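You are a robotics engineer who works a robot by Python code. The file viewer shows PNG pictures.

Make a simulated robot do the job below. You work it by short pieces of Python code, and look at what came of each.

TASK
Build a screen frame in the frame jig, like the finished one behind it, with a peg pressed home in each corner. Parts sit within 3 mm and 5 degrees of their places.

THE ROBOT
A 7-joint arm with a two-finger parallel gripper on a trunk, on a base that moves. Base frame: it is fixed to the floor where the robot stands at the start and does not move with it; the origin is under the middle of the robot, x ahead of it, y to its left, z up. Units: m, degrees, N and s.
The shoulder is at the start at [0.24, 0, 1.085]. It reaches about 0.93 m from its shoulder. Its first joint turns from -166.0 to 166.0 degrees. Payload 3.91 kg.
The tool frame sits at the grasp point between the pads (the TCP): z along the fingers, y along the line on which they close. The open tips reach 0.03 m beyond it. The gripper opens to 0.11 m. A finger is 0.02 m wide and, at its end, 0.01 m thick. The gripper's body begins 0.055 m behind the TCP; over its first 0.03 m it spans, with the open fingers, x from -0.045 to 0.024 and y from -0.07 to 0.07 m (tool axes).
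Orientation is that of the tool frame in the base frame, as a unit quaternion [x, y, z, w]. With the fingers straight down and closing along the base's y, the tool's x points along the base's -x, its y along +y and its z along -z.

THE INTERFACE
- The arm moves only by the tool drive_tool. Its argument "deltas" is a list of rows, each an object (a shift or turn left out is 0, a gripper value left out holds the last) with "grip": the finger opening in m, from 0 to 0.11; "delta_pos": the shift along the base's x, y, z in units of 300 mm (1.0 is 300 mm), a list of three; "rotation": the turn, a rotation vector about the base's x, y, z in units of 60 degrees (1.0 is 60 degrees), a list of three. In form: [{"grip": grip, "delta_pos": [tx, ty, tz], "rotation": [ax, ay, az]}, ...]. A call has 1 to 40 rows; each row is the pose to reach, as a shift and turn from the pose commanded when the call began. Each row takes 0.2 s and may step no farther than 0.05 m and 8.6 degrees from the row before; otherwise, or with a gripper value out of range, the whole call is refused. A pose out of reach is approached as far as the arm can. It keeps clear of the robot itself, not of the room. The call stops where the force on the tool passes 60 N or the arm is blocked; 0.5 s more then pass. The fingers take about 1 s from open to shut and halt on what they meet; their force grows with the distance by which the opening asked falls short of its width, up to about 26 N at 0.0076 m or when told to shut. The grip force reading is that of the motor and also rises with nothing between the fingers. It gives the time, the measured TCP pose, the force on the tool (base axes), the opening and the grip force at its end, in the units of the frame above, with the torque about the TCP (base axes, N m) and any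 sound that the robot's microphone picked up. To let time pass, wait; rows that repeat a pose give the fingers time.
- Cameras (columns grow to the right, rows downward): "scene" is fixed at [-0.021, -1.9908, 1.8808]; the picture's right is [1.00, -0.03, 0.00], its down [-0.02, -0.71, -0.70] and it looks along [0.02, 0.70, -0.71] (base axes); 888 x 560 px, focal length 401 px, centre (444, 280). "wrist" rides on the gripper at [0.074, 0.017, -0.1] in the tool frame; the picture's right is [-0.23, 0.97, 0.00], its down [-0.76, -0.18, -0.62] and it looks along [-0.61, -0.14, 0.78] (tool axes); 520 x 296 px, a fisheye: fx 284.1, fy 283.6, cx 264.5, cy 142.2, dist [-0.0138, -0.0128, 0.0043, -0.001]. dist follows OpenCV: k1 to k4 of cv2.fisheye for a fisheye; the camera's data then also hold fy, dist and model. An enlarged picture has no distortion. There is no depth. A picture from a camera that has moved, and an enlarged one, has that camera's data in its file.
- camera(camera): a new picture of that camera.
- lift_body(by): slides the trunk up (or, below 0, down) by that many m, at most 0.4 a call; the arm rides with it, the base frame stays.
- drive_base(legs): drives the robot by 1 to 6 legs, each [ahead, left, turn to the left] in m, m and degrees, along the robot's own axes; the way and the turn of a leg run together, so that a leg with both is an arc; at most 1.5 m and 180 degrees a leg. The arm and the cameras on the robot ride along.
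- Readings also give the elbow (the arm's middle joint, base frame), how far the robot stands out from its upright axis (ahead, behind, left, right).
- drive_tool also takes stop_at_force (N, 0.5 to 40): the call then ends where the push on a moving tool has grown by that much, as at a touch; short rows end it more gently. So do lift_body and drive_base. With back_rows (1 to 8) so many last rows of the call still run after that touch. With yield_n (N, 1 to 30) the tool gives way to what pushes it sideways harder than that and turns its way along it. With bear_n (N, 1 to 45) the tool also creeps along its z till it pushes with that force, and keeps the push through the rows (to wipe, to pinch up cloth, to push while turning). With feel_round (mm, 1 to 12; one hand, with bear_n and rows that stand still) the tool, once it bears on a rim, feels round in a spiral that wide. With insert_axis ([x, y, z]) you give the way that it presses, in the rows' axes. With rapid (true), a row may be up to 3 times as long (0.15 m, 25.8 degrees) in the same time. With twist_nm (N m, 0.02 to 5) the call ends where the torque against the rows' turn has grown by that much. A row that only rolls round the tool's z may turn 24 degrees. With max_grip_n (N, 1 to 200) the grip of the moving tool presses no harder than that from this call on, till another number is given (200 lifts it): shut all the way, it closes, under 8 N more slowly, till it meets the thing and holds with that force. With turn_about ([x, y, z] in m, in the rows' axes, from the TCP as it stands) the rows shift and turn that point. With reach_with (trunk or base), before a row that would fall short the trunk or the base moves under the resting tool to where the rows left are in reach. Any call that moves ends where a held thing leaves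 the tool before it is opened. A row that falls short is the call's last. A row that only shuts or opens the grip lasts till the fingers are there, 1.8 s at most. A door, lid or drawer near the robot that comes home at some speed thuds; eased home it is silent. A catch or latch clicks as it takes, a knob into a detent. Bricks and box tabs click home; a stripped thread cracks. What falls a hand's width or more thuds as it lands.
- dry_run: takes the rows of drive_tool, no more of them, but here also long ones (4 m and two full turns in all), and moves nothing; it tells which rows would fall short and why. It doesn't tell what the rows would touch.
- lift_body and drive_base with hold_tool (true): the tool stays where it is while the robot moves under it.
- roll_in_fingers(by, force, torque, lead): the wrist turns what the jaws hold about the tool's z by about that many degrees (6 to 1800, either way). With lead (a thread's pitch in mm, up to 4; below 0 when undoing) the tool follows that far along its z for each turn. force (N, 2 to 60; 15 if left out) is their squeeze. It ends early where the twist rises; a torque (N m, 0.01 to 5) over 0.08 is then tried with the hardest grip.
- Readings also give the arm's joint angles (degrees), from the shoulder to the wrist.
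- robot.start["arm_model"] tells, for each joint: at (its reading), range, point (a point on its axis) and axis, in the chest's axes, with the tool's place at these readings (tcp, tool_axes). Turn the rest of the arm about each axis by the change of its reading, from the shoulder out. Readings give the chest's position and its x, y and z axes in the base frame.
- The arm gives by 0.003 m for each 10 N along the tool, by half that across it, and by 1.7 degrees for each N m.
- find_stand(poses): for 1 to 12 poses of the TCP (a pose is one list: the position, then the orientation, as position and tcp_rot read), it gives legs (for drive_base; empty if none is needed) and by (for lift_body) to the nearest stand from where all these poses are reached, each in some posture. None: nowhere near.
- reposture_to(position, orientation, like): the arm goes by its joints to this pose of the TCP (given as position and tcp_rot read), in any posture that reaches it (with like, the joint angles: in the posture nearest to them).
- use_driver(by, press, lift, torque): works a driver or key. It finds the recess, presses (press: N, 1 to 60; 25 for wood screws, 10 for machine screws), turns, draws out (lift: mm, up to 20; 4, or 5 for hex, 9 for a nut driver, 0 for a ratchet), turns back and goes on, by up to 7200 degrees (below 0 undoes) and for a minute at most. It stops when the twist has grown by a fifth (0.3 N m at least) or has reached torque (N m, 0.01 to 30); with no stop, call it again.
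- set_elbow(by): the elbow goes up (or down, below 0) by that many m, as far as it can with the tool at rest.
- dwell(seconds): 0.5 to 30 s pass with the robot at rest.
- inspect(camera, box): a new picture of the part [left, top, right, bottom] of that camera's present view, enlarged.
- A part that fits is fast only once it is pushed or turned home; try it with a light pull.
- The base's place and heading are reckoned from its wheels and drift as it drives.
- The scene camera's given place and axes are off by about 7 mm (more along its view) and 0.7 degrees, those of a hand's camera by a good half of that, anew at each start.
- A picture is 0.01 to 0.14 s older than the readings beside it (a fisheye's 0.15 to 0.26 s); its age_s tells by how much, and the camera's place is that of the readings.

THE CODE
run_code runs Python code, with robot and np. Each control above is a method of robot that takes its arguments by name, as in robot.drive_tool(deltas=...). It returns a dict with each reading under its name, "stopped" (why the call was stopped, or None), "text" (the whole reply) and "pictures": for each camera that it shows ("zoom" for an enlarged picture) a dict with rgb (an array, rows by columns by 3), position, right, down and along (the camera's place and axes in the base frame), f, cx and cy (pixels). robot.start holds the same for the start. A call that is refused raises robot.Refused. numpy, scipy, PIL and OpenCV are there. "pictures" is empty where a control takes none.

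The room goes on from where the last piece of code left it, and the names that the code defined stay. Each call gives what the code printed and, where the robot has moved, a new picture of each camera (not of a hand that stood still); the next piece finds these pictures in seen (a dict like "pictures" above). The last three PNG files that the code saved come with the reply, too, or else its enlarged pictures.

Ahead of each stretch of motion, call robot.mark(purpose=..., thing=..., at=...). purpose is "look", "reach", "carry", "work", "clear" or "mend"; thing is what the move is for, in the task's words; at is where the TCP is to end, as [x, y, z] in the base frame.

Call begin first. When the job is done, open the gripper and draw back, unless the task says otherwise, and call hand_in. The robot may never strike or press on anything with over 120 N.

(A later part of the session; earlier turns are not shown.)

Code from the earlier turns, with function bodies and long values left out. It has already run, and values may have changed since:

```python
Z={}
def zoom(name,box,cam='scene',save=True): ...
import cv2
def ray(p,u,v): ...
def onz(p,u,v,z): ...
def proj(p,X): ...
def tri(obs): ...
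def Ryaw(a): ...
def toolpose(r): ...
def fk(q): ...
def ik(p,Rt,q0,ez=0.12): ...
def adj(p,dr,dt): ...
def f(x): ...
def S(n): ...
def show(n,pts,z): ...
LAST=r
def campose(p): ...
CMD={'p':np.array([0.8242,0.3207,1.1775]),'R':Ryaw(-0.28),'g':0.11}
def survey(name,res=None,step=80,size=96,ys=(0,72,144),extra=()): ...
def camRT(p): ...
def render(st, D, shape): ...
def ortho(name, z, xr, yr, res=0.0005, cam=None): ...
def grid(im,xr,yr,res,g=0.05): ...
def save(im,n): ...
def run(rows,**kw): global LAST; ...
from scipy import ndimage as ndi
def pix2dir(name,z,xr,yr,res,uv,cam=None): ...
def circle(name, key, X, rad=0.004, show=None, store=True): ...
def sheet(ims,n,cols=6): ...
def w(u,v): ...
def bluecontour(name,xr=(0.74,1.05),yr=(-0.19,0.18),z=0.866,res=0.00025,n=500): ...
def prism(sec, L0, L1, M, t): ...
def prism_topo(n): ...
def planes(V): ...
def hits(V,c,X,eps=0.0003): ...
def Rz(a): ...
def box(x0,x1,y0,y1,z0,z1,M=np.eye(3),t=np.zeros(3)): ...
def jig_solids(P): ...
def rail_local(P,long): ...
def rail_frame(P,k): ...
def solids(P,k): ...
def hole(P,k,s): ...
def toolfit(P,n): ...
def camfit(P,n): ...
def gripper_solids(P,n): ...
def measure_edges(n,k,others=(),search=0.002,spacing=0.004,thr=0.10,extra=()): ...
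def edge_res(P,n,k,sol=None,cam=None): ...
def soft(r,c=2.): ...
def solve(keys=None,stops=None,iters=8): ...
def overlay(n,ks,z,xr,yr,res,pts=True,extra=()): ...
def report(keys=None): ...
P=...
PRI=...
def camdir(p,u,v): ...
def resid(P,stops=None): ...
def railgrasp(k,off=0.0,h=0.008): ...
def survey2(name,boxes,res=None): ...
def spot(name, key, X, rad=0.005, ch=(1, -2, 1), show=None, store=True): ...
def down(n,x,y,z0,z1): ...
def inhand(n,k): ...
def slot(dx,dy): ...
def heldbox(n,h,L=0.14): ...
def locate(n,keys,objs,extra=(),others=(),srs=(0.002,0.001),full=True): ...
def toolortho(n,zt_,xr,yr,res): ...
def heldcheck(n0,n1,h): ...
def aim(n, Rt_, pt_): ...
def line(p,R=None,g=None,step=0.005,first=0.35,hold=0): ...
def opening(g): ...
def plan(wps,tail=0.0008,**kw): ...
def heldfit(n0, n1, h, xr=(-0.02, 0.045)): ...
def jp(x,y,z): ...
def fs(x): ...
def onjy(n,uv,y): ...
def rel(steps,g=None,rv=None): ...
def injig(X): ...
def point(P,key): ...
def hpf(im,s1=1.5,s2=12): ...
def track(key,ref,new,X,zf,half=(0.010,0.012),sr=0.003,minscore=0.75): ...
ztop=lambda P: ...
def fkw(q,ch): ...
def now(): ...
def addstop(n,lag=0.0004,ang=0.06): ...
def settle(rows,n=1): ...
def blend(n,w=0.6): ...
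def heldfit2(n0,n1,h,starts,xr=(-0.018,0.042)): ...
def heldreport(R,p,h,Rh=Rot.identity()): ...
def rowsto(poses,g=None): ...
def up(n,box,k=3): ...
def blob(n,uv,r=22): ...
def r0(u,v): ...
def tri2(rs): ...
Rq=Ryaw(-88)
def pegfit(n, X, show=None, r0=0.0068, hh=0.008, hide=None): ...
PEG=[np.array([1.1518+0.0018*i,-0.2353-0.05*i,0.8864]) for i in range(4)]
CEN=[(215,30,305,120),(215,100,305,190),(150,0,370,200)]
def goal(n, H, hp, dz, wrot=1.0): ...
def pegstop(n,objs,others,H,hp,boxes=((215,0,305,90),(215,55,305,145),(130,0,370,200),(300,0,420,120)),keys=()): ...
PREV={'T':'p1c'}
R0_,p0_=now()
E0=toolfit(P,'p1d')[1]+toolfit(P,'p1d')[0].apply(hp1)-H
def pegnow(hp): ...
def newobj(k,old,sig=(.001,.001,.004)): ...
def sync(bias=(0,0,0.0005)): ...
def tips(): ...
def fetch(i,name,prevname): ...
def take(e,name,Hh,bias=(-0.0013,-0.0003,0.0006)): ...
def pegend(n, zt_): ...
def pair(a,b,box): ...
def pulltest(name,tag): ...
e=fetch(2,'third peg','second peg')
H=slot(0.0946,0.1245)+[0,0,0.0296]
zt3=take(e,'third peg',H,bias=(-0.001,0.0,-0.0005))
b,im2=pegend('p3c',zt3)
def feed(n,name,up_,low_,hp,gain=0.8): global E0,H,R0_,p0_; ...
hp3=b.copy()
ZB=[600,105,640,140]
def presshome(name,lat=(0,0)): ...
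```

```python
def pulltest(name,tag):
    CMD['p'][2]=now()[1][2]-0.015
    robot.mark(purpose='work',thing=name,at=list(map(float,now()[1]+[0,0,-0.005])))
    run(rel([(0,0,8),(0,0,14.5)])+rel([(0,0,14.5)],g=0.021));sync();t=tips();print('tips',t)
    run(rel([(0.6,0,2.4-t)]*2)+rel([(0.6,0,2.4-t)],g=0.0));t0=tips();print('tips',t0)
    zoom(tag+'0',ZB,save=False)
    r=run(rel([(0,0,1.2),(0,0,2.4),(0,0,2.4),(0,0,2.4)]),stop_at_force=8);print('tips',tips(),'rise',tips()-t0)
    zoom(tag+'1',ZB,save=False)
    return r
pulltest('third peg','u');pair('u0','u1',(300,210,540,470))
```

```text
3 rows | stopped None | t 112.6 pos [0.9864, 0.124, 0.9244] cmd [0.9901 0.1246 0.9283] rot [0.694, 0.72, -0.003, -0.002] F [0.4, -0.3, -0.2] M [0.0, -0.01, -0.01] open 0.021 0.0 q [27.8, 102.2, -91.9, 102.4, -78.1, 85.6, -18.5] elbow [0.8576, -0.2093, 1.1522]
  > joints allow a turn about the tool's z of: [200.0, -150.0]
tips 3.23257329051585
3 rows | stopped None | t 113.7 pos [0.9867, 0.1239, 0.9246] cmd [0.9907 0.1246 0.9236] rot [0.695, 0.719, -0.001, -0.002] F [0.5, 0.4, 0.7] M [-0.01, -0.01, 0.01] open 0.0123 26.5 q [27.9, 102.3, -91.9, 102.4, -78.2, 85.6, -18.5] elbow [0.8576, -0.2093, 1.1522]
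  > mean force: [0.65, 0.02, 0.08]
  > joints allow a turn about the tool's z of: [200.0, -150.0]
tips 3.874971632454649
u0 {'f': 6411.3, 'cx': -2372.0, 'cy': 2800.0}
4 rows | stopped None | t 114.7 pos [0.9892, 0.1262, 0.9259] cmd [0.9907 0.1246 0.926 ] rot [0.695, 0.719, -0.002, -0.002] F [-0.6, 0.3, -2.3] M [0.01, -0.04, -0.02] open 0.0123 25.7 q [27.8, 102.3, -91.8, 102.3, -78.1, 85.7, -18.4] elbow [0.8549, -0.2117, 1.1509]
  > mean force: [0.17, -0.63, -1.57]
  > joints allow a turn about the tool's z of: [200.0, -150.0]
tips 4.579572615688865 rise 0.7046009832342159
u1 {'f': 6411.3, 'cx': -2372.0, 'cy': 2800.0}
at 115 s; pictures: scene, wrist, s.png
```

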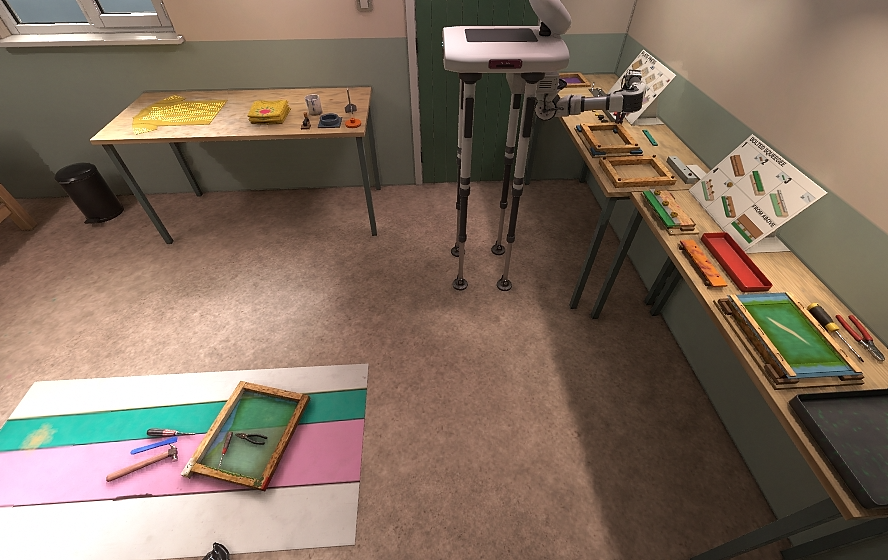

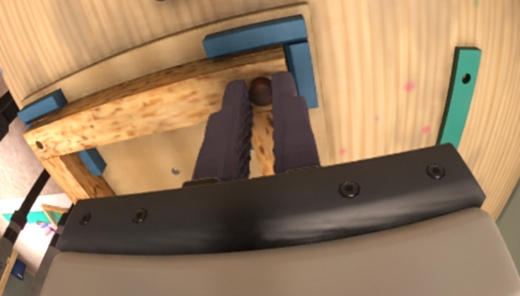

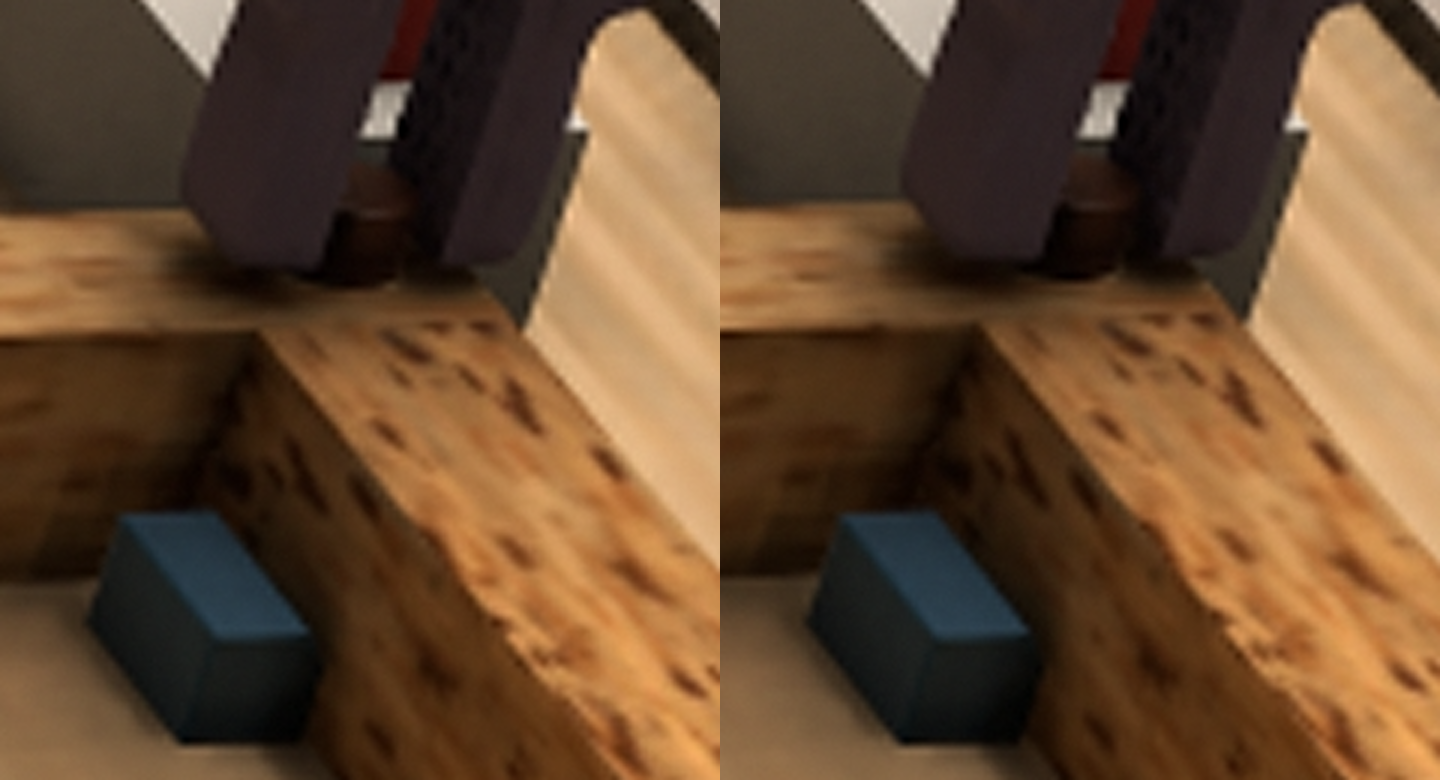

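```python
robot.mark(purpose='work',thing='third peg',at=list(map(float,now()[1]+[0,0,-0.001])))
run(rel([(0,0,-2.6)]));print(tips())
def fetch(i,name,prevname):
    robot.mark(purpose='clear',thing=prevname,at=list(map(float,CMD['p']+[0,0,0.03])))
    run(opening(0.03));CMD['p'][2]=(now()[1][2]+LAST['position'][2])/2
    gf=np.array([1.1533+0.0018*i,-0.2347-0.05*i,0.9122]);gc=gf+[0.0014,0.0007,0.0003];p=CMD['p'].copy();u=(gc-p)*[1,1,0];u/=np.linalg.norm(u)
    rows=settle(plan([(p+[0,0,0.018],None,None),(p+0.04*u+[0,0,0.042],None,None),(gc-0.04*u+[0,0,0.045],None,None),(gc+[0,0,0.02],None,None),(gc,None,None)],tail=0.0004))
    t=robot.dry_run(deltas=rows)['text'];assert 'every row' in t,t
    robot.mark(purpose='reach',thing=name,at=list(map(float,gf)))
    run(rows);n='p%db'%(i+1)
    R,p=now();print('fk-target',(p-gf)*1000,np.degrees((R*Rq.inv()).as_rotvec()))
    survey2(n,CEN);addstop(n)
    sh=[];X,r_=pegfit(n,PEG[i],sh);Rt,pt=toolfit(P,n);e=Rt.inv().apply(X-pt)*1000;print(X,r_,'head top in tool',e);sheet(sh,'c',2)
    return e
e=fetch(3,'fourth peg','third peg')
zoom('frame',[575,110,715,195])
```

```text
1 rows | stopped None | t 115.2 pos [0.989, 0.1247, 0.9261] cmd [0.9907 0.1246 0.9234] rot [0.695, 0.719, -0.002, -0.002] F [0.1, -1.2, 1.1] M [0.0, 0.01, -0.03] open 0.0123 26.1 q [27.7, 102.3, -91.9, 102.3, -78.2, 85.7, -18.4] elbow [0.8549, -0.2117, 1.1509]
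  > joints allow a turn about the tool's z of: [200.0, -150.0]
4.006510824879572
1 rows | stopped None | t 115.9 pos [0.9892, 0.1242, 0.9239] cmd [0.9907 0.1246 0.9234] rot [0.695, 0.719, -0.002, -0.002] F [1.2, 0.0, 0.8] M [0.01, 0.0, 0.01] open 0.0302 0.0 q [27.7, 102.2, -92.0, 102.3, -78.2, 85.6, -18.4] elbow [0.8549, -0.2117, 1.1509]
  > mean force: [0.23, -0.25, 0.87]
  > joints allow a turn about the tool's z of: [200.0, -150.0]
19 rows | stopped None | t 119.8 pos [1.1577, -0.3835, 0.9128] cmd [ 1.1601 -0.384   0.9125] rot [0.695, 0.719, -0.002, -0.002] F [-0.9, -0.3, 0.1] M [-0.03, 0.0, 0.0] open 0.0302 0.0 q [45.0, 95.0, -93.8, 38.5, -83.9, 91.8, -98.9] elbow [0.802, -0.3076, 1.1055]
  > joints allow a turn about the tool's z of: [270.0, -70.0]
fk-target [-2.3232  1.429   1.1472] [0.0435 0.2405 0.0381]
survey p4b 3 7.2 s
[ 1.1582 -0.3841  0.8864] 0.006867558491269003 head top in tool [-0.9628  1.902  26.9387]
frame {'f': 2541.6, 'cx': -830.9, 'cy': 1088.7}
at 120 s; pictures: scene, wrist, c.png, frame.png
```

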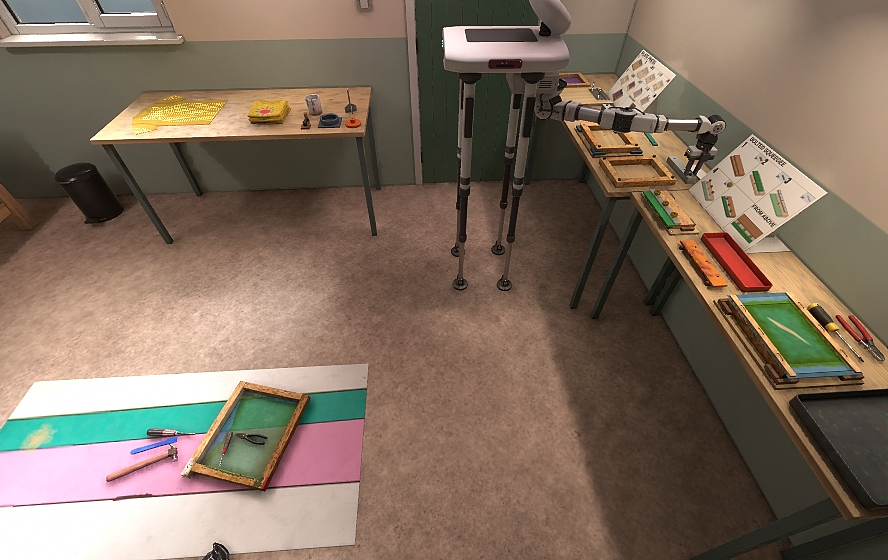

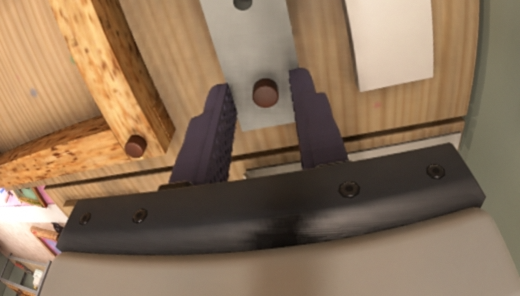

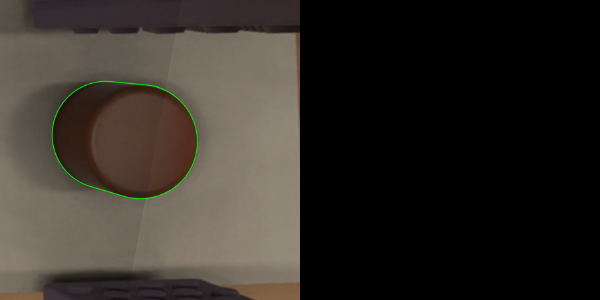

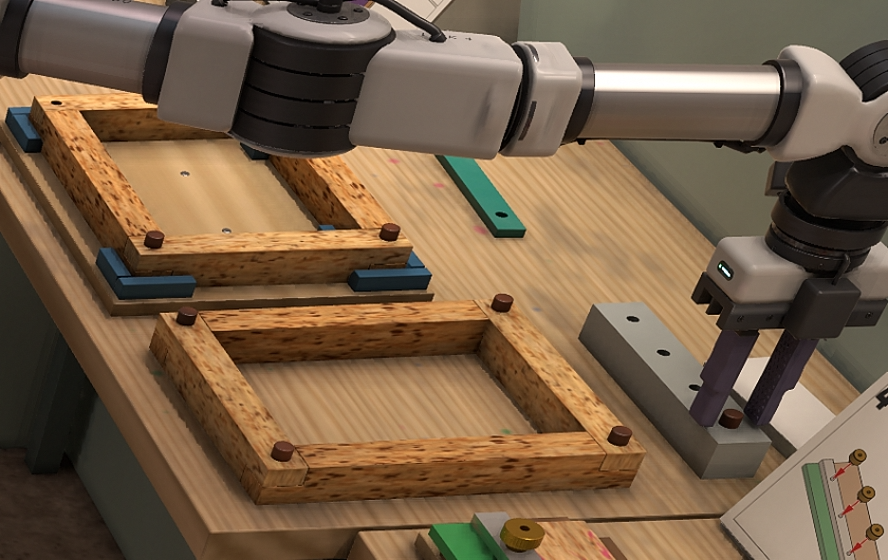

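```python
H=slot(-0.0955,0.1253)+[0,0,0.0296]
zt4=take(e,'fourth peg',H,bias=(-0.0015,0.0003,0.0))
newobj('B4','B2');newobj('C6','C4');PREV['T']=None
hp4=np.array([0.0,0,zt4+0.030])
def pegstop(n,objs,others,H,hp,boxes):
    survey2(n,boxes);addstop(n);PRI['T'+n]=(np.zeros(6),np.r_[[0.0015]*3,[np.radians(0.06)]*3])
    Rt,pt=toolfit(P,n);pb=box(-.008,.010,-.008,.008,.02,.06,Rt.as_matrix(),pt)
    for sr in(0.004,0.003,0.002):
        measure_edges(n,'jig',others=objs[1:]+others,search=sr,extra=[pb]);solve(['T'+n],stops=[n])
    locate(n,(),objs,others=others,extra=[pb],srs=(0.0015,0.0008),full=False);report(['T'+n])
    Rt,pt=toolfit(P,n);print('end - hole mm',((pt+Rt.apply(hp)-H)*1000).round(2),'tilt',np.degrees((Rt*Rq.inv()).as_rotvec()).round(2))
    xr=(H[0]-.04,H[0]+.06);yr=(H[1]-.04,H[1]+.06);im=overlay(n,objs,H[2],xr,yr,0.000125);cv2.circle(im,(480,480),36,(0,255,255),1);save(im,'o')
BX=((215,0,305,90),(215,55,305,145),(130,0,370,200),(290,0,400,110),(390,0,520,130))
pegstop('p4c',['jig','B4','C6'],['D5'],H,hp4,BX)
b,im2=pegend('p4c',zt4);print(b*1000);save(im2,'t')
for k in('B4','C6'): print(k,injig(hole(P,k,1)),injig(hole(P,k,-1)))
```

```text
2 rows | stopped None | t 120.7 pos [1.1588, -0.3841, 0.9117] cmd [ 1.162  -0.3852  0.911 ] rot [0.695, 0.719, -0.002, -0.002] F [-0.9, 0.2, -1.1] M [0.03, -0.02, -0.03] open 0.0127 25.9 q [44.4, 94.9, -93.9, 37.4, -83.9, 91.7, -99.5] elbow [0.8064, -0.3053, 1.106]
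  > joints allow a turn about the tool's z of: [270.0, -70.0]
head top z in tool 26.00340280367186
21 rows | stopped None | t 125.2 pos [0.8004, 0.1181, 0.9574] cmd [0.8006 0.1179 0.9564] rot [0.695, 0.719, -0.002, -0.002] F [-0.7, 1.0, -0.5] M [0.0, 0.02, 0.0] open 0.0127 25.9 q [34.7, 109.2, -82.0, 134.0, -70.4, 82.2, 7.0] elbow [0.8249, -0.2417, 1.1975]
  > joints allow a turn about the tool's z of: [170.0, -180.0]
survey p4c 5 9.8 s
p4c edges [152, 115, 10] cost  [('jig', np.float64(0.15)), ('B4', np.float64(0.28)), ('C6', np.float64(0.12))]
p4c tool-cmd [-0.03  0.26  0.24] [ 0.58  0.05 -0.02]
Tp4c [ 1.3 -0.3  0.1 -0.3 -0.3 -0.8] +- [0.1 0.1 0.2 0.9 0.9 0.4]
end - hole mm [ 1.2  -0.01 11.24] tilt [ 0.04  0.28 -0.02]
[-0.6498 -0.183  56.0034]
B4 [-95.4195 125.15    29.555 ] [ 94.6062 125.2693  29.555 ]
C6 [-95.243  125.5294  14.7775] [ -95.294  -124.5272   14.7775]
at 125 s; pictures: scene, wrist, o.png, t.png
```

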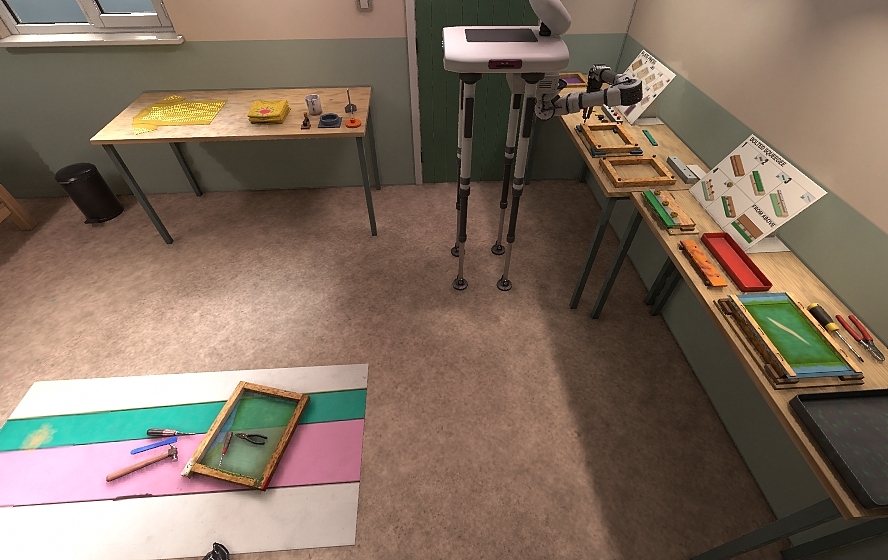

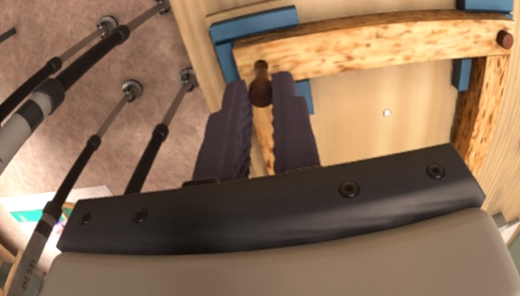

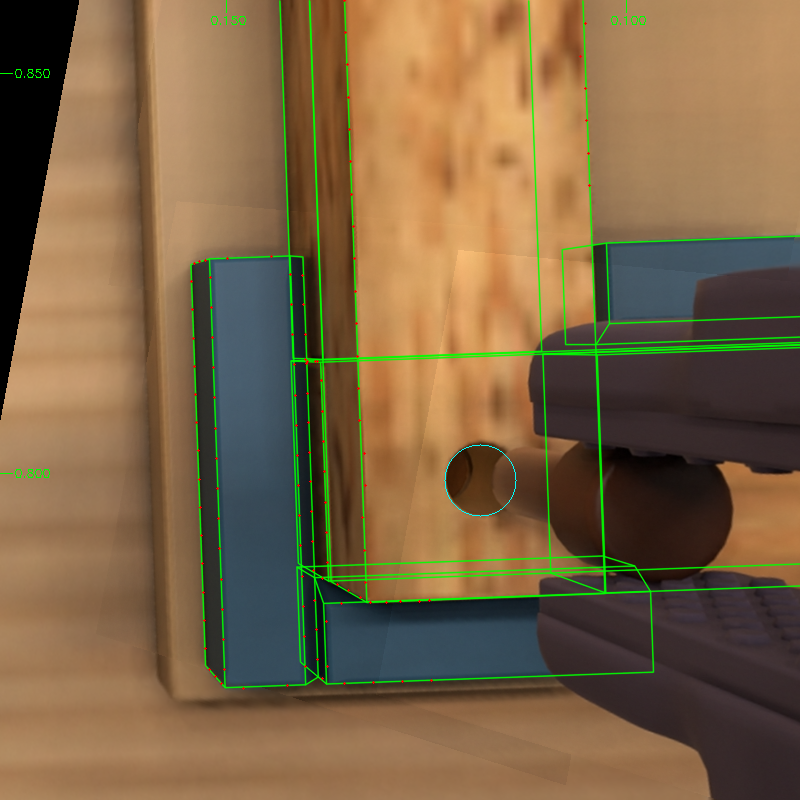

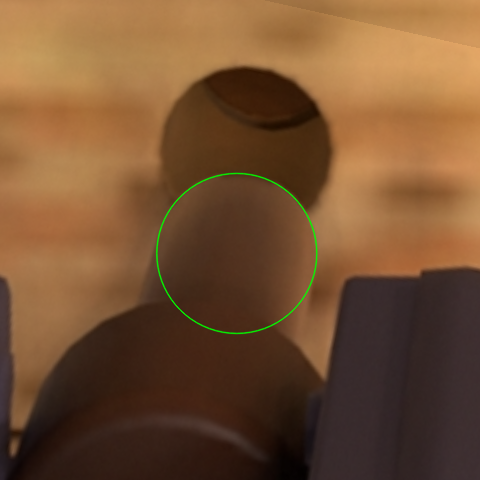

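```python
hp4=b.copy()
r=feed('p4c','fourth peg',hole(P,'B4',1),hole(P,'C6',1),hp4)
ZB=[566,105,606,140];zoom('z',ZB)
survey2('p4d',[(215,55,305,145)])
save(np.hstack([toolortho(n,0.0249,(-0.014,0.018),(-.012,.012),0.00005)[:640,:480] for n in('p4c','p4d')]),'t')
```

```text
[ -0.9054   0.6294 -28.0859]
11 rows | stopped None | t 127.5 pos [0.7975, 0.1176, 0.9329] cmd [0.7999 0.1184 0.9283] rot [0.695, 0.719, 0.002, 0.0] F [3.5, 1.1, 8.0] M [0.06, -0.15, 0.02] open 0.0127 26.0 q [34.0, 108.2, -85.6, 135.6, -74.4, 79.9, 8.6] elbow [0.8285, -0.238, 1.1902]
  > mean force: [3.76, 1.08, 7.73]
  > joints allow a turn about the tool's z of: [170.0, -180.0]
end - hole [ -0.86  -0.15 -12.42]
z {'f': 6411.3, 'cx': -1828.0, 'cy': 2800.0}
survey p4d 1 3.2 s
at 128 s; pictures: scene, wrist, z.png, t.png
```

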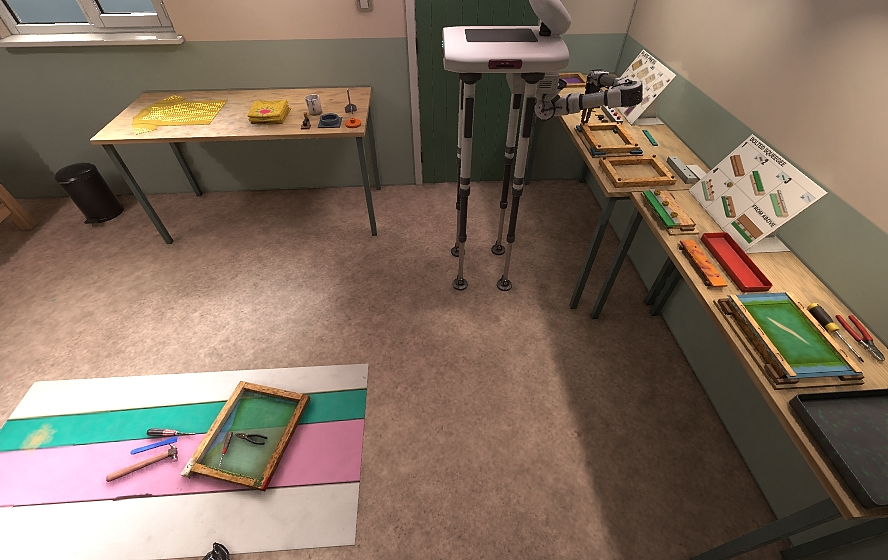

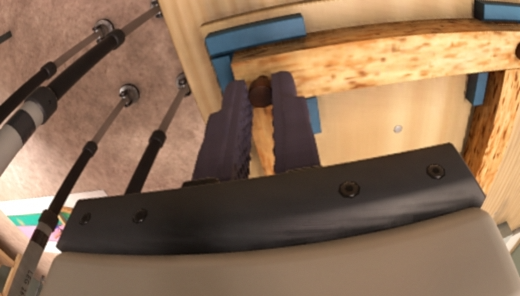

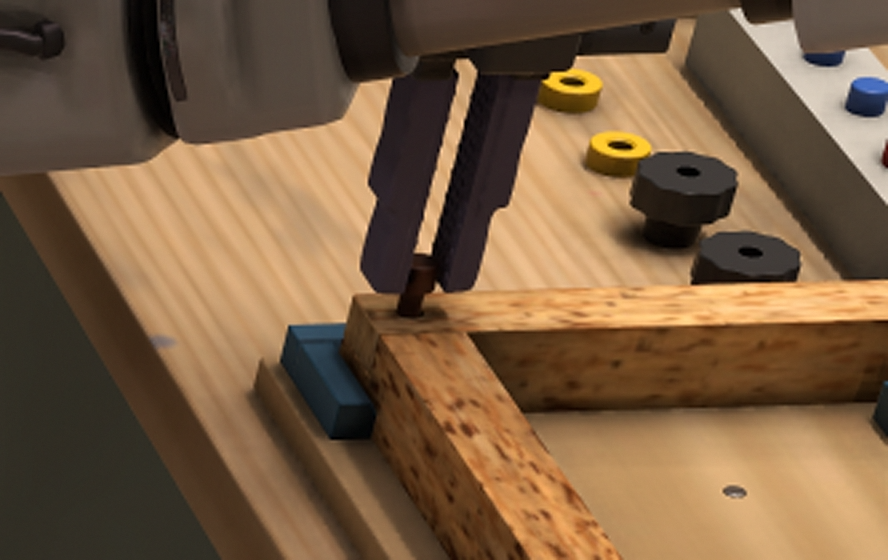

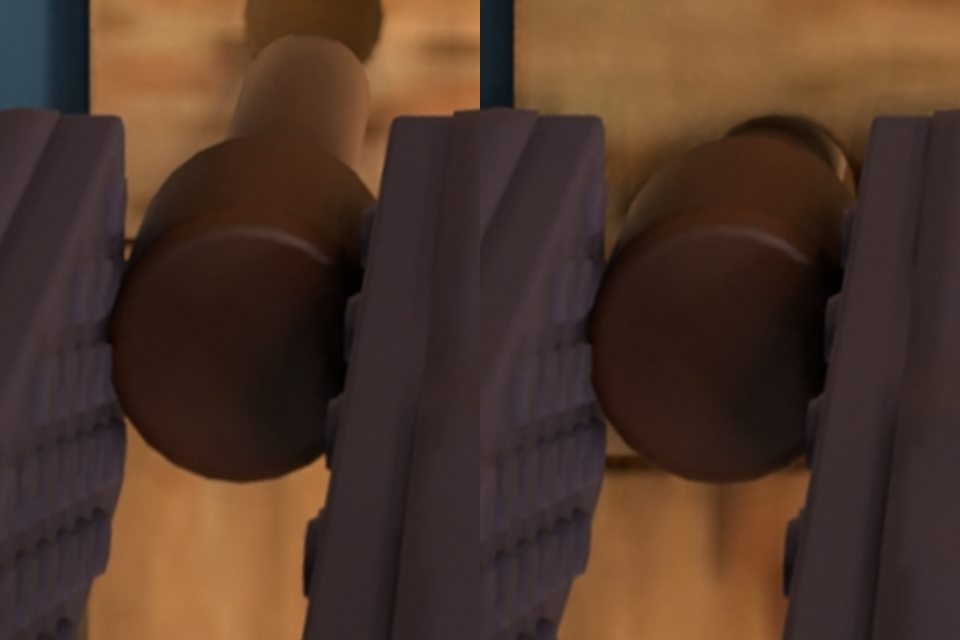

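```python
r=presshome('fourth peg',lat=(1.0,0.2));pair('v0','v1',(290,190,530,450))
```

```text
tips 11.158992378494936 lift 11.181007621505064
6 rows | stopped None | t 129.5 pos [0.7976, 0.1193, 0.9406] cmd [0.8009 0.1186 0.9395] rot [0.695, 0.719, -0.004, 0.0] F [-0.1, 0.8, -0.3] M [0.03, -0.01, 0.0] open 0.0001 20.1 q [33.6, 108.7, -84.6, 134.7, -72.5, 80.9, 8.2] elbow [0.8302, -0.2372, 1.1917]
  > mean force: [-0.03, 0.08, 0.09]
  > joints allow a turn about the tool's z of: [170.0, -180.0]
tips 18.92194970665684
v0 {'f': 6411.3, 'cx': -1828.0, 'cy': 2800.0}
7 rows | stopped None | t 131.1 pos [0.7987, 0.1191, 0.9309] cmd [0.8009 0.1186 0.9395] rot [0.695, 0.719, 0.001, 0.002] F [-0.2, -3.0, 40.2] M [-0.07, 0.01, -0.01] open 0.0001 20.7 q [33.3, 108.1, -86.5, 135.1, -74.7, 79.9, 8.6] elbow [0.8336, -0.235, 1.1906]
  > mean force: [0.15, -2.02, 22.6]
  > joints allow a turn about the tool's z of: [160.0, -180.0]
  > heard: snap
tips 7.576549474737071
v1 {'f': 6411.3, 'cx': -1828.0, 'cy': 2800.0}
at 131 s; pictures: scene, wrist, s.png
```

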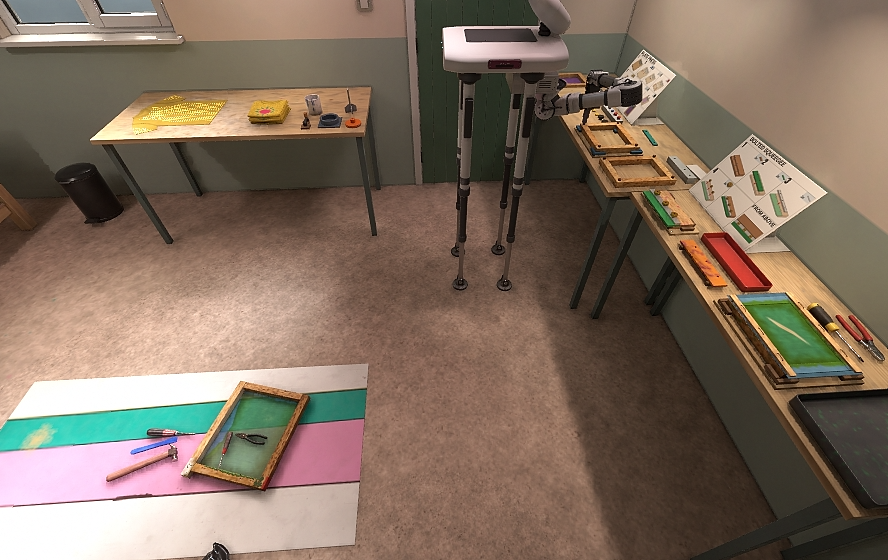

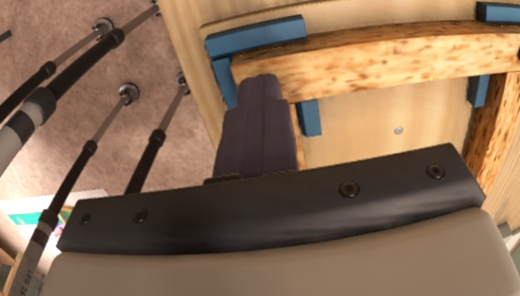

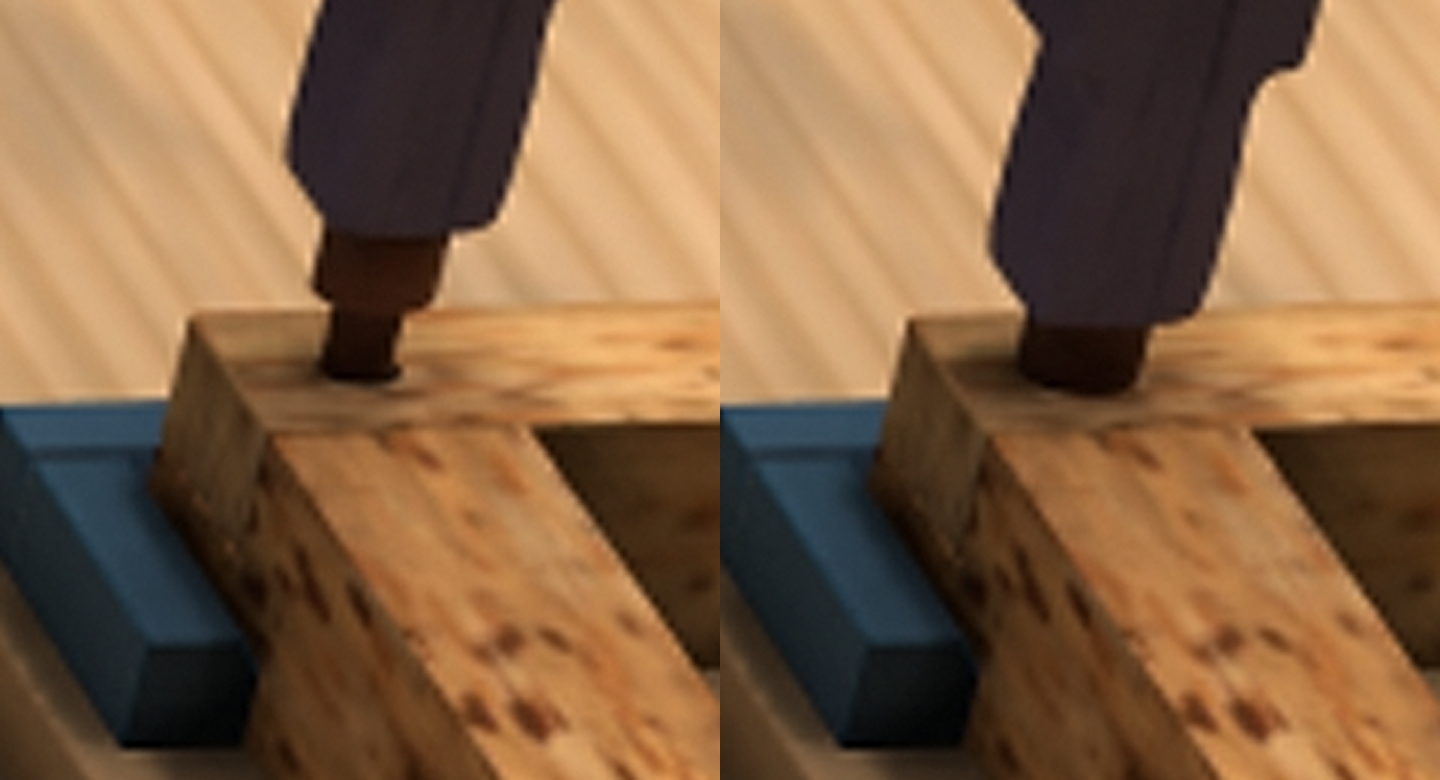

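```python
pulltest('fourth peg','u');pair('u0','u1',(290,200,530,460))
```

```text
3 rows | stopped None | t 132.2 pos [0.7989, 0.1189, 0.9306] cmd [0.8009 0.1186 0.9287] rot [0.695, 0.719, -0.001, 0.002] F [-0.3, -0.2, -0.4] M [-0.01, 0.01, -0.01] open 0.0208 0.0 q [33.5, 108.3, -86.2, 135.3, -74.4, 80.0, 8.7] elbow [0.8309, -0.236, 1.1892]
  > joints allow a turn about the tool's z of: [170.0, -180.0]
tips 9.99130979680396
3 rows | stopped None | t 133.5 pos [0.7987, 0.1189, 0.9229] cmd [0.8015 0.1186 0.9236] rot [0.695, 0.719, 0.0, 0.003] F [1.6, -0.5, 0.6] M [-0.03, -0.02, 0.01] open 0.0127 26.0 q [33.2, 107.9, -87.4, 135.5, -75.5, 79.4, 9.0] elbow [0.8335, -0.2335, 1.1867]
  > mean force: [0.14, -0.08, 0.23]
  > joints allow a turn about the tool's z of: [170.0, -180.0]
tips 2.708003594307895
u0 {'f': 6411.3, 'cx': -1828.0, 'cy': 2800.0}
4 rows | stopped None | t 134.5 pos [0.7997, 0.1191, 0.9238] cmd [0.8015 0.1186 0.926 ] rot [0.695, 0.719, -0.001, 0.002] F [1.0, -0.9, -2.4] M [0.03, 0.05, 0.01] open 0.0127 25.9 q [33.4, 107.9, -87.2, 135.4, -75.2, 79.5, 8.8] elbow [0.8313, -0.2374, 1.1881]
  > mean force: [0.2, -0.41, -3.29]
  > joints allow a turn about the tool's z of: [170.0, -180.0]
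tips 3.9130958581556907 rise 1.2050922638477957
u1 {'f': 6411.3, 'cx': -1828.0, 'cy': 2800.0}
at 135 s; pictures: scene, wrist, s.png
```

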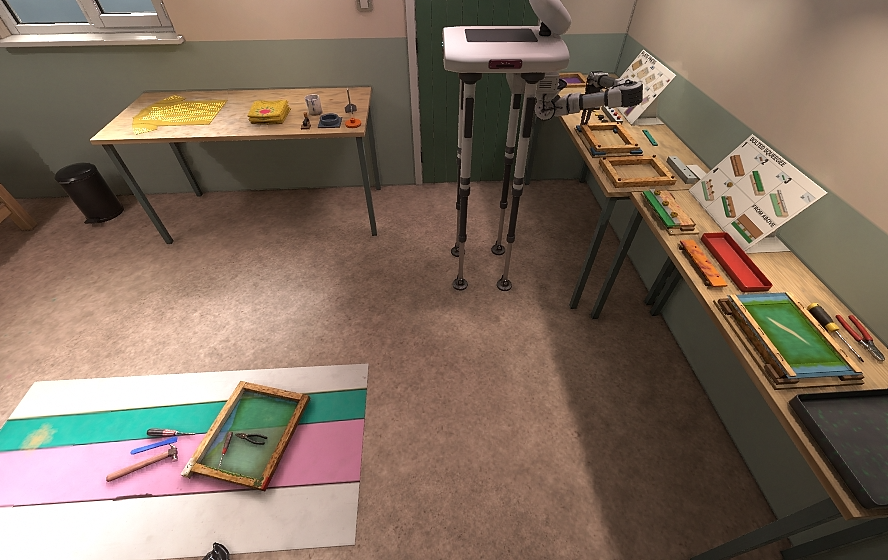

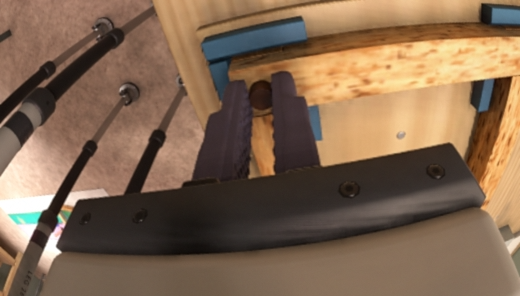

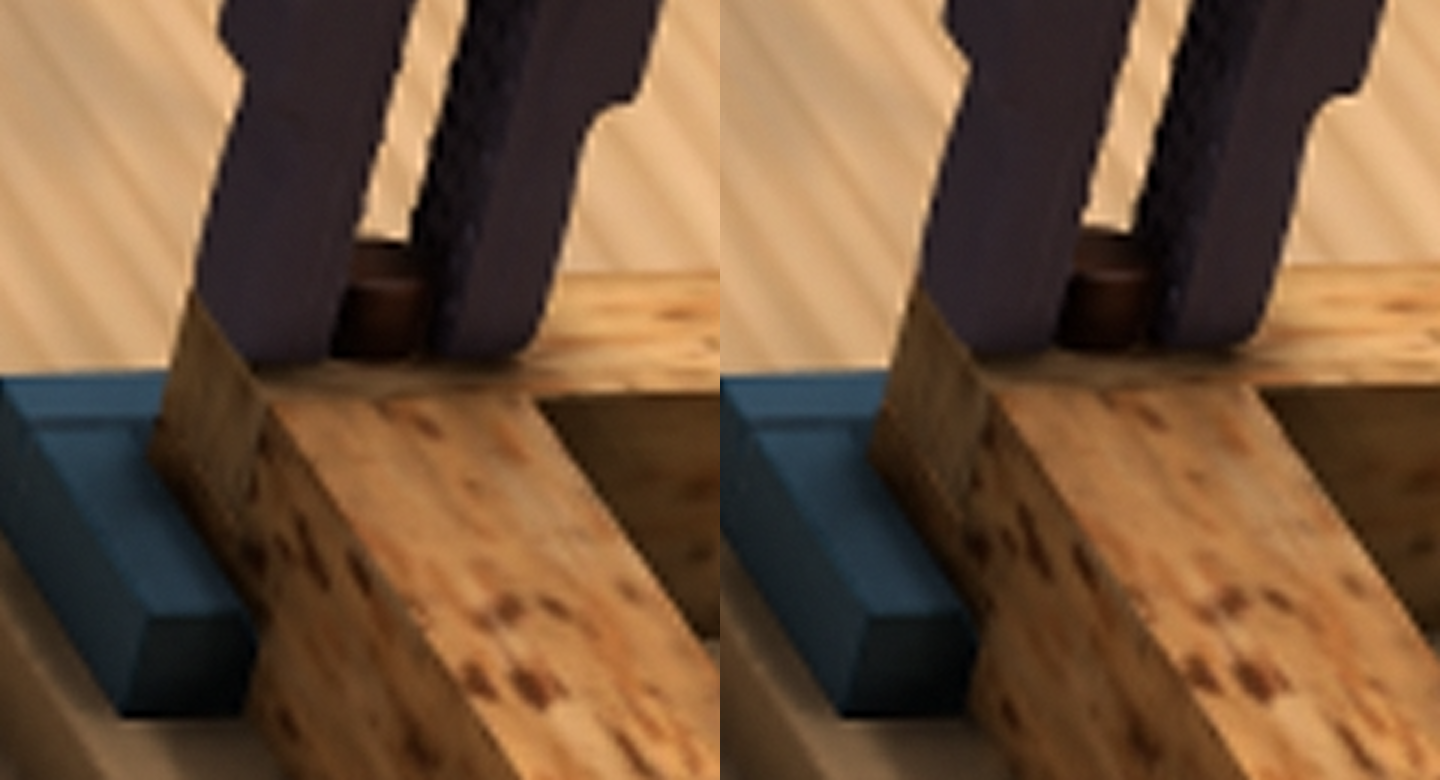

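```python
robot.mark(purpose='work',thing='fourth peg',at=list(map(float,now()[1]+[0,0,-0.0015])))
run(rel([(0,0,-2.9)]));print(tips())
end=np.array([0.86,0.15,1.13])
robot.mark(purpose='clear',thing='screen frame',at=list(map(float,end)))
run(opening(0.03));p=CMD['p'].copy()
rows=plan([(p+[0,0,0.03],None,0.035),(end,None,0.11)],tail=0.0004)
t=robot.dry_run(deltas=rows)['text'];assert 'every row' in t,t
run(settle(rows))
survey('fin',ys=(0,80),size=110,step=82);addstop('fin',0.001,0.08)
for a,b_ in(('Af','A4'),('Bf','B4'),('Cf','C6'),('Df','D5')): newobj(a,b_)
locate('fin',[('sc1',.0038),('sc2',.0038)],['jig','Af','Bf','Cf','Df'],srs=(0.002,0.001),full=False)
for k in('Af','Bf','Cf','Df'): print(k,injig(hole(P,k,1)).round(1),injig(hole(P,k,-1)).round(1),'deg',round(float(np.degrees(P[k][2]-P['jig'][2])),2))
save(ortho('fin',P['zp'][0]+0.03,(0.75,1.05),(-0.18,0.18),0.00035),'o')
zoom('frame',[575,115,685,195])
zoom('all',[520,40,780,240])
```

```text
1 rows | stopped None | t 135.0 pos [0.7981, 0.1204, 0.9224] cmd [0.8015 0.1186 0.9231] rot [0.695, 0.719, 0.0, 0.003] F [2.7, 0.2, 1.1] M [-0.04, -0.12, -0.02] open 0.0127 26.0 q [33.2, 108.0, -87.4, 135.6, -75.7, 79.4, 9.2] elbow [0.8336, -0.2336, 1.1885]
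  > joints allow a turn about the tool's z of: [170.0, -180.0]
2.8498246624651946
1 rows | stopped None | t 135.7 pos [0.798, 0.1185, 0.9223] cmd [0.8015 0.1186 0.9231] rot [0.695, 0.719, -0.003, 0.0] F [-0.1, 0.8, -0.3] M [0.01, -0.01, 0.01] open 0.0296 0.0 q [33.2, 107.8, -87.6, 135.4, -75.4, 79.4, 8.8] elbow [0.8352, -0.2343, 1.1857]
  > mean force: [0.57, -0.04, 1.55]
  > joints allow a turn about the tool's z of: [170.0, -180.0]
10 rows | stopped None | t 137.8 pos [0.8561, 0.1518, 1.1289] cmd [0.86 0.15 1.13] rot [0.694, 0.72, -0.001, -0.001] F [0.3, 0.4, -0.2] M [-0.01, 0.01, 0.0] open 0.1098 0.1 q [28.2, 116.1, -67.1, 108.8, -57.1, 100.8, -3.0] elbow [0.8242, -0.1971, 1.2454]
  > joints allow a turn about the tool's z of: [180.0, -170.0]
survey fin 12 23.2 s
fin edges [193, 0, 132, 98, 34] cost  [('jig', np.float64(0.18)), ('Bf', np.float64(0.24)), ('Cf', np.float64(0.12)), ('Df', np.float64(0.37))]
fin tool-cmd [-2.9   2.36 -1.04] [ 0.65  0.05 -0.02]
Af [ -95.3 -124.6   29.6] [  94.7 -125.3   29.6] deg 89.8
Bf [-95.3 125.5  29.6] [ 94.7 125.2  29.6] deg 89.92
Cf [-95.5 125.8  14.8] [ -95.5 -124.3   14.8] deg -0.01
Df [ 94.4 125.6  14.8] [  95.3 -124.5   14.8] deg 0.22
frame {'f': 2804.9, 'cx': -858.0, 'cy': 1155.0}
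all {'f': 1122.0, 'cx': -132.8, 'cy': 672.0}
at 138 s; pictures: scene, wrist, o.png, frame.png, all.png
```

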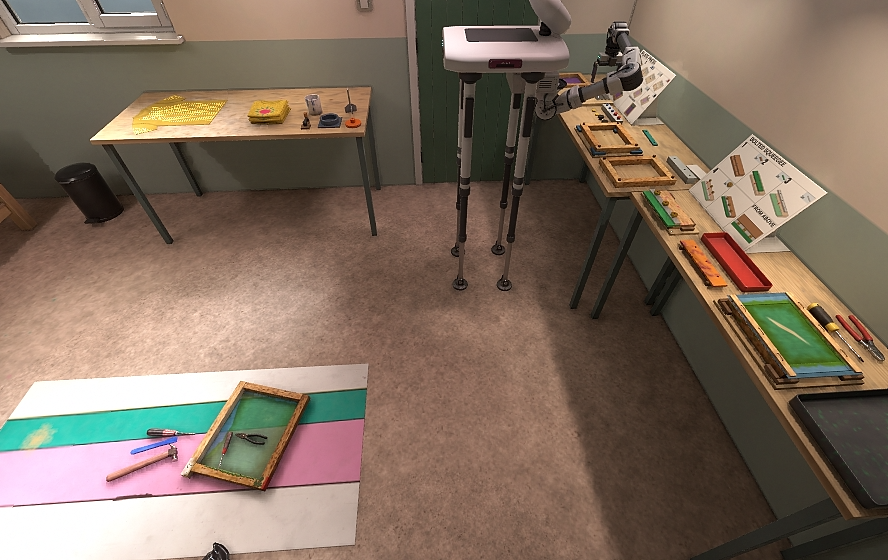

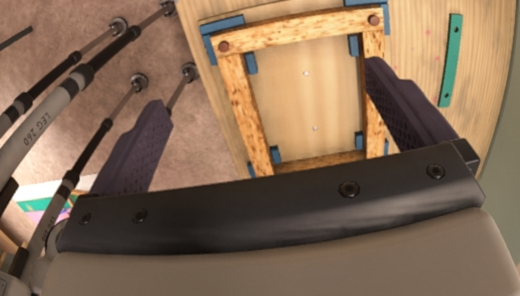

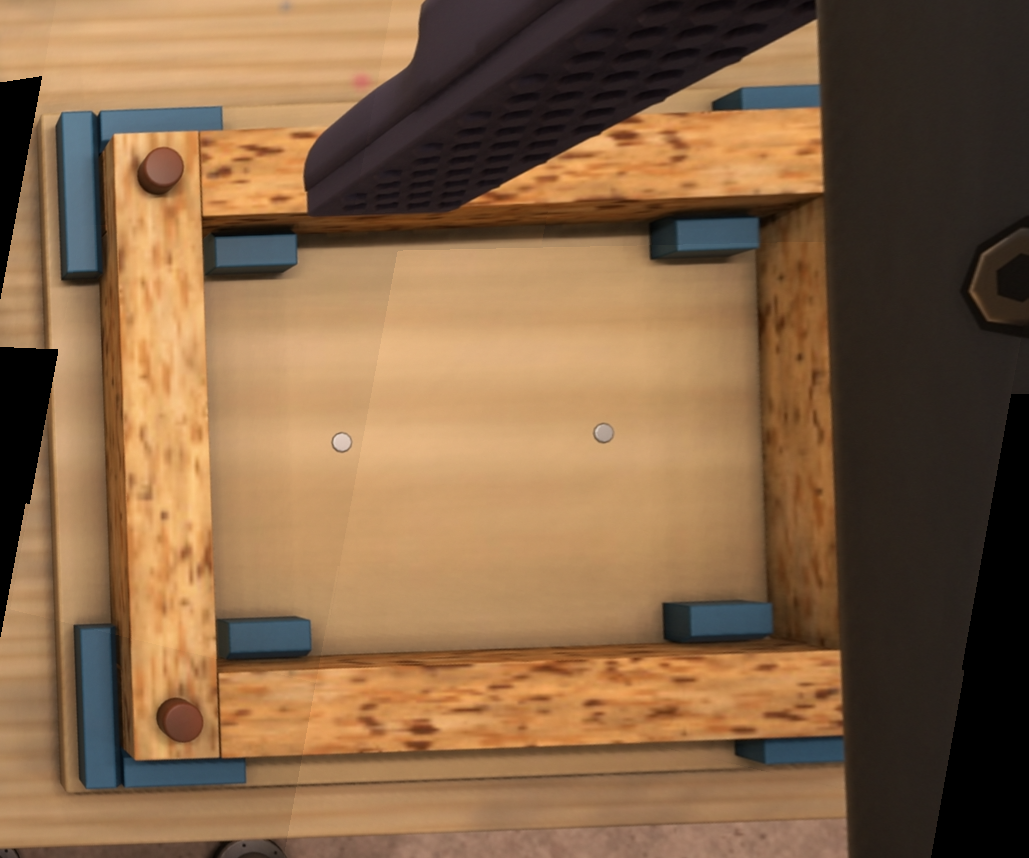

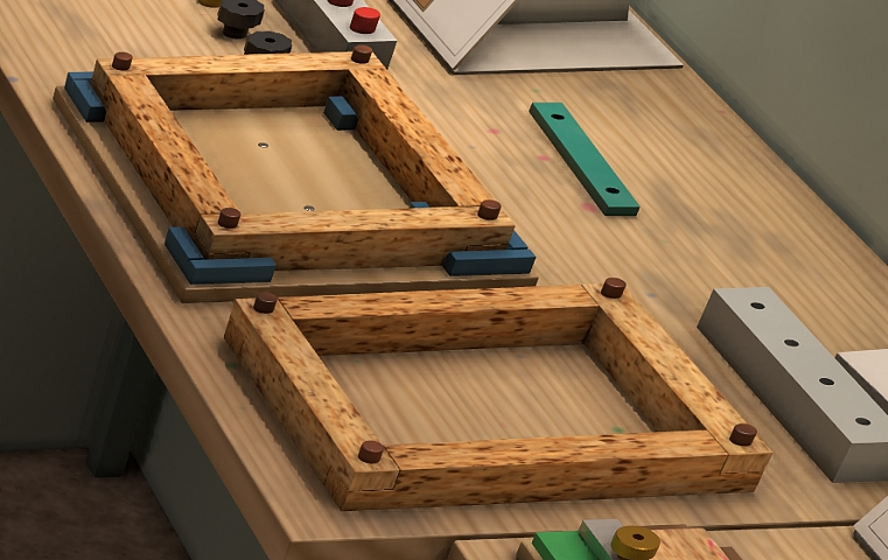

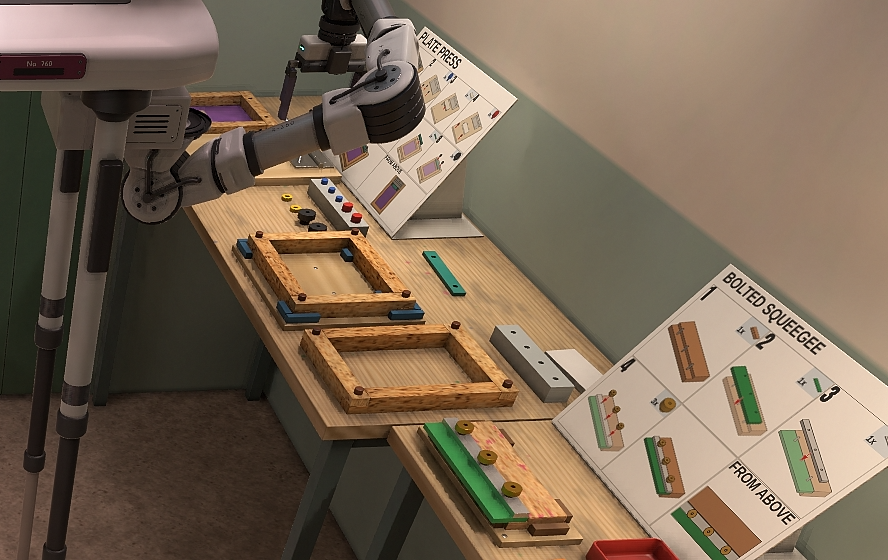

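```python
Mj=Rz(P['jig'][2]);oj=slot(0,0)
zoom('f1',[585,140,660,165]);zoom('f2',[575,116,645,136])
def headtop(n,X):
    im=Z[n]['rgb'].astype(float);u,v=proj(S(n),X)[0];u,v=int(u),int(v);w=im[v-16:v+34,u-28:u+28];m=(w[...,0]<135)&(w[...,1]<0.60*w[...,0])&(w[...,2]>0.62*w[...,1])&(w[...,0]>w[...,2])
    m=ndi.binary_opening(ndi.binary_closing(m,iterations=2),iterations=2);lab,_=ndi.label(m);k=np.bincount(lab[lab>0]).argmax();c=ndi.center_of_mass(lab==k);return np.array([u-28+c[1],v-16+c[0]])
for n,x,y in(('f1',-.0953,-.1246),('f1',.0947,-.1250),('f2',-.0953,.1255),('f2',.0947,.1252)):
    print((x,y),'head middle in jig, mm',onjy(n,headtop(n,slot(x,y)+[0,0,0.038]),y).round(1),'(34 = home)')
```

```text
f1 {'f': 4744.4, 'cx': -1669.4, 'cy': 1789.6}
f2 {'f': 5083.3, 'cx': -1661.8, 'cy': 2233.6}
(-0.0953, -0.1246) head middle in jig, mm [ -96.4 -124.6   38.5] (34 = home)
(0.0947, -0.125) head middle in jig, mm [  94.  -125.    38.9] (34 = home)
(-0.0953, 0.1255) head middle in jig, mm [-96.3 125.5  38.4] (34 = home)
(0.0947, 0.1252) head middle in jig, mm [ 91.5 125.2  39. ] (34 = home)
at 138 s; pictures: f1.png, f2.png
```

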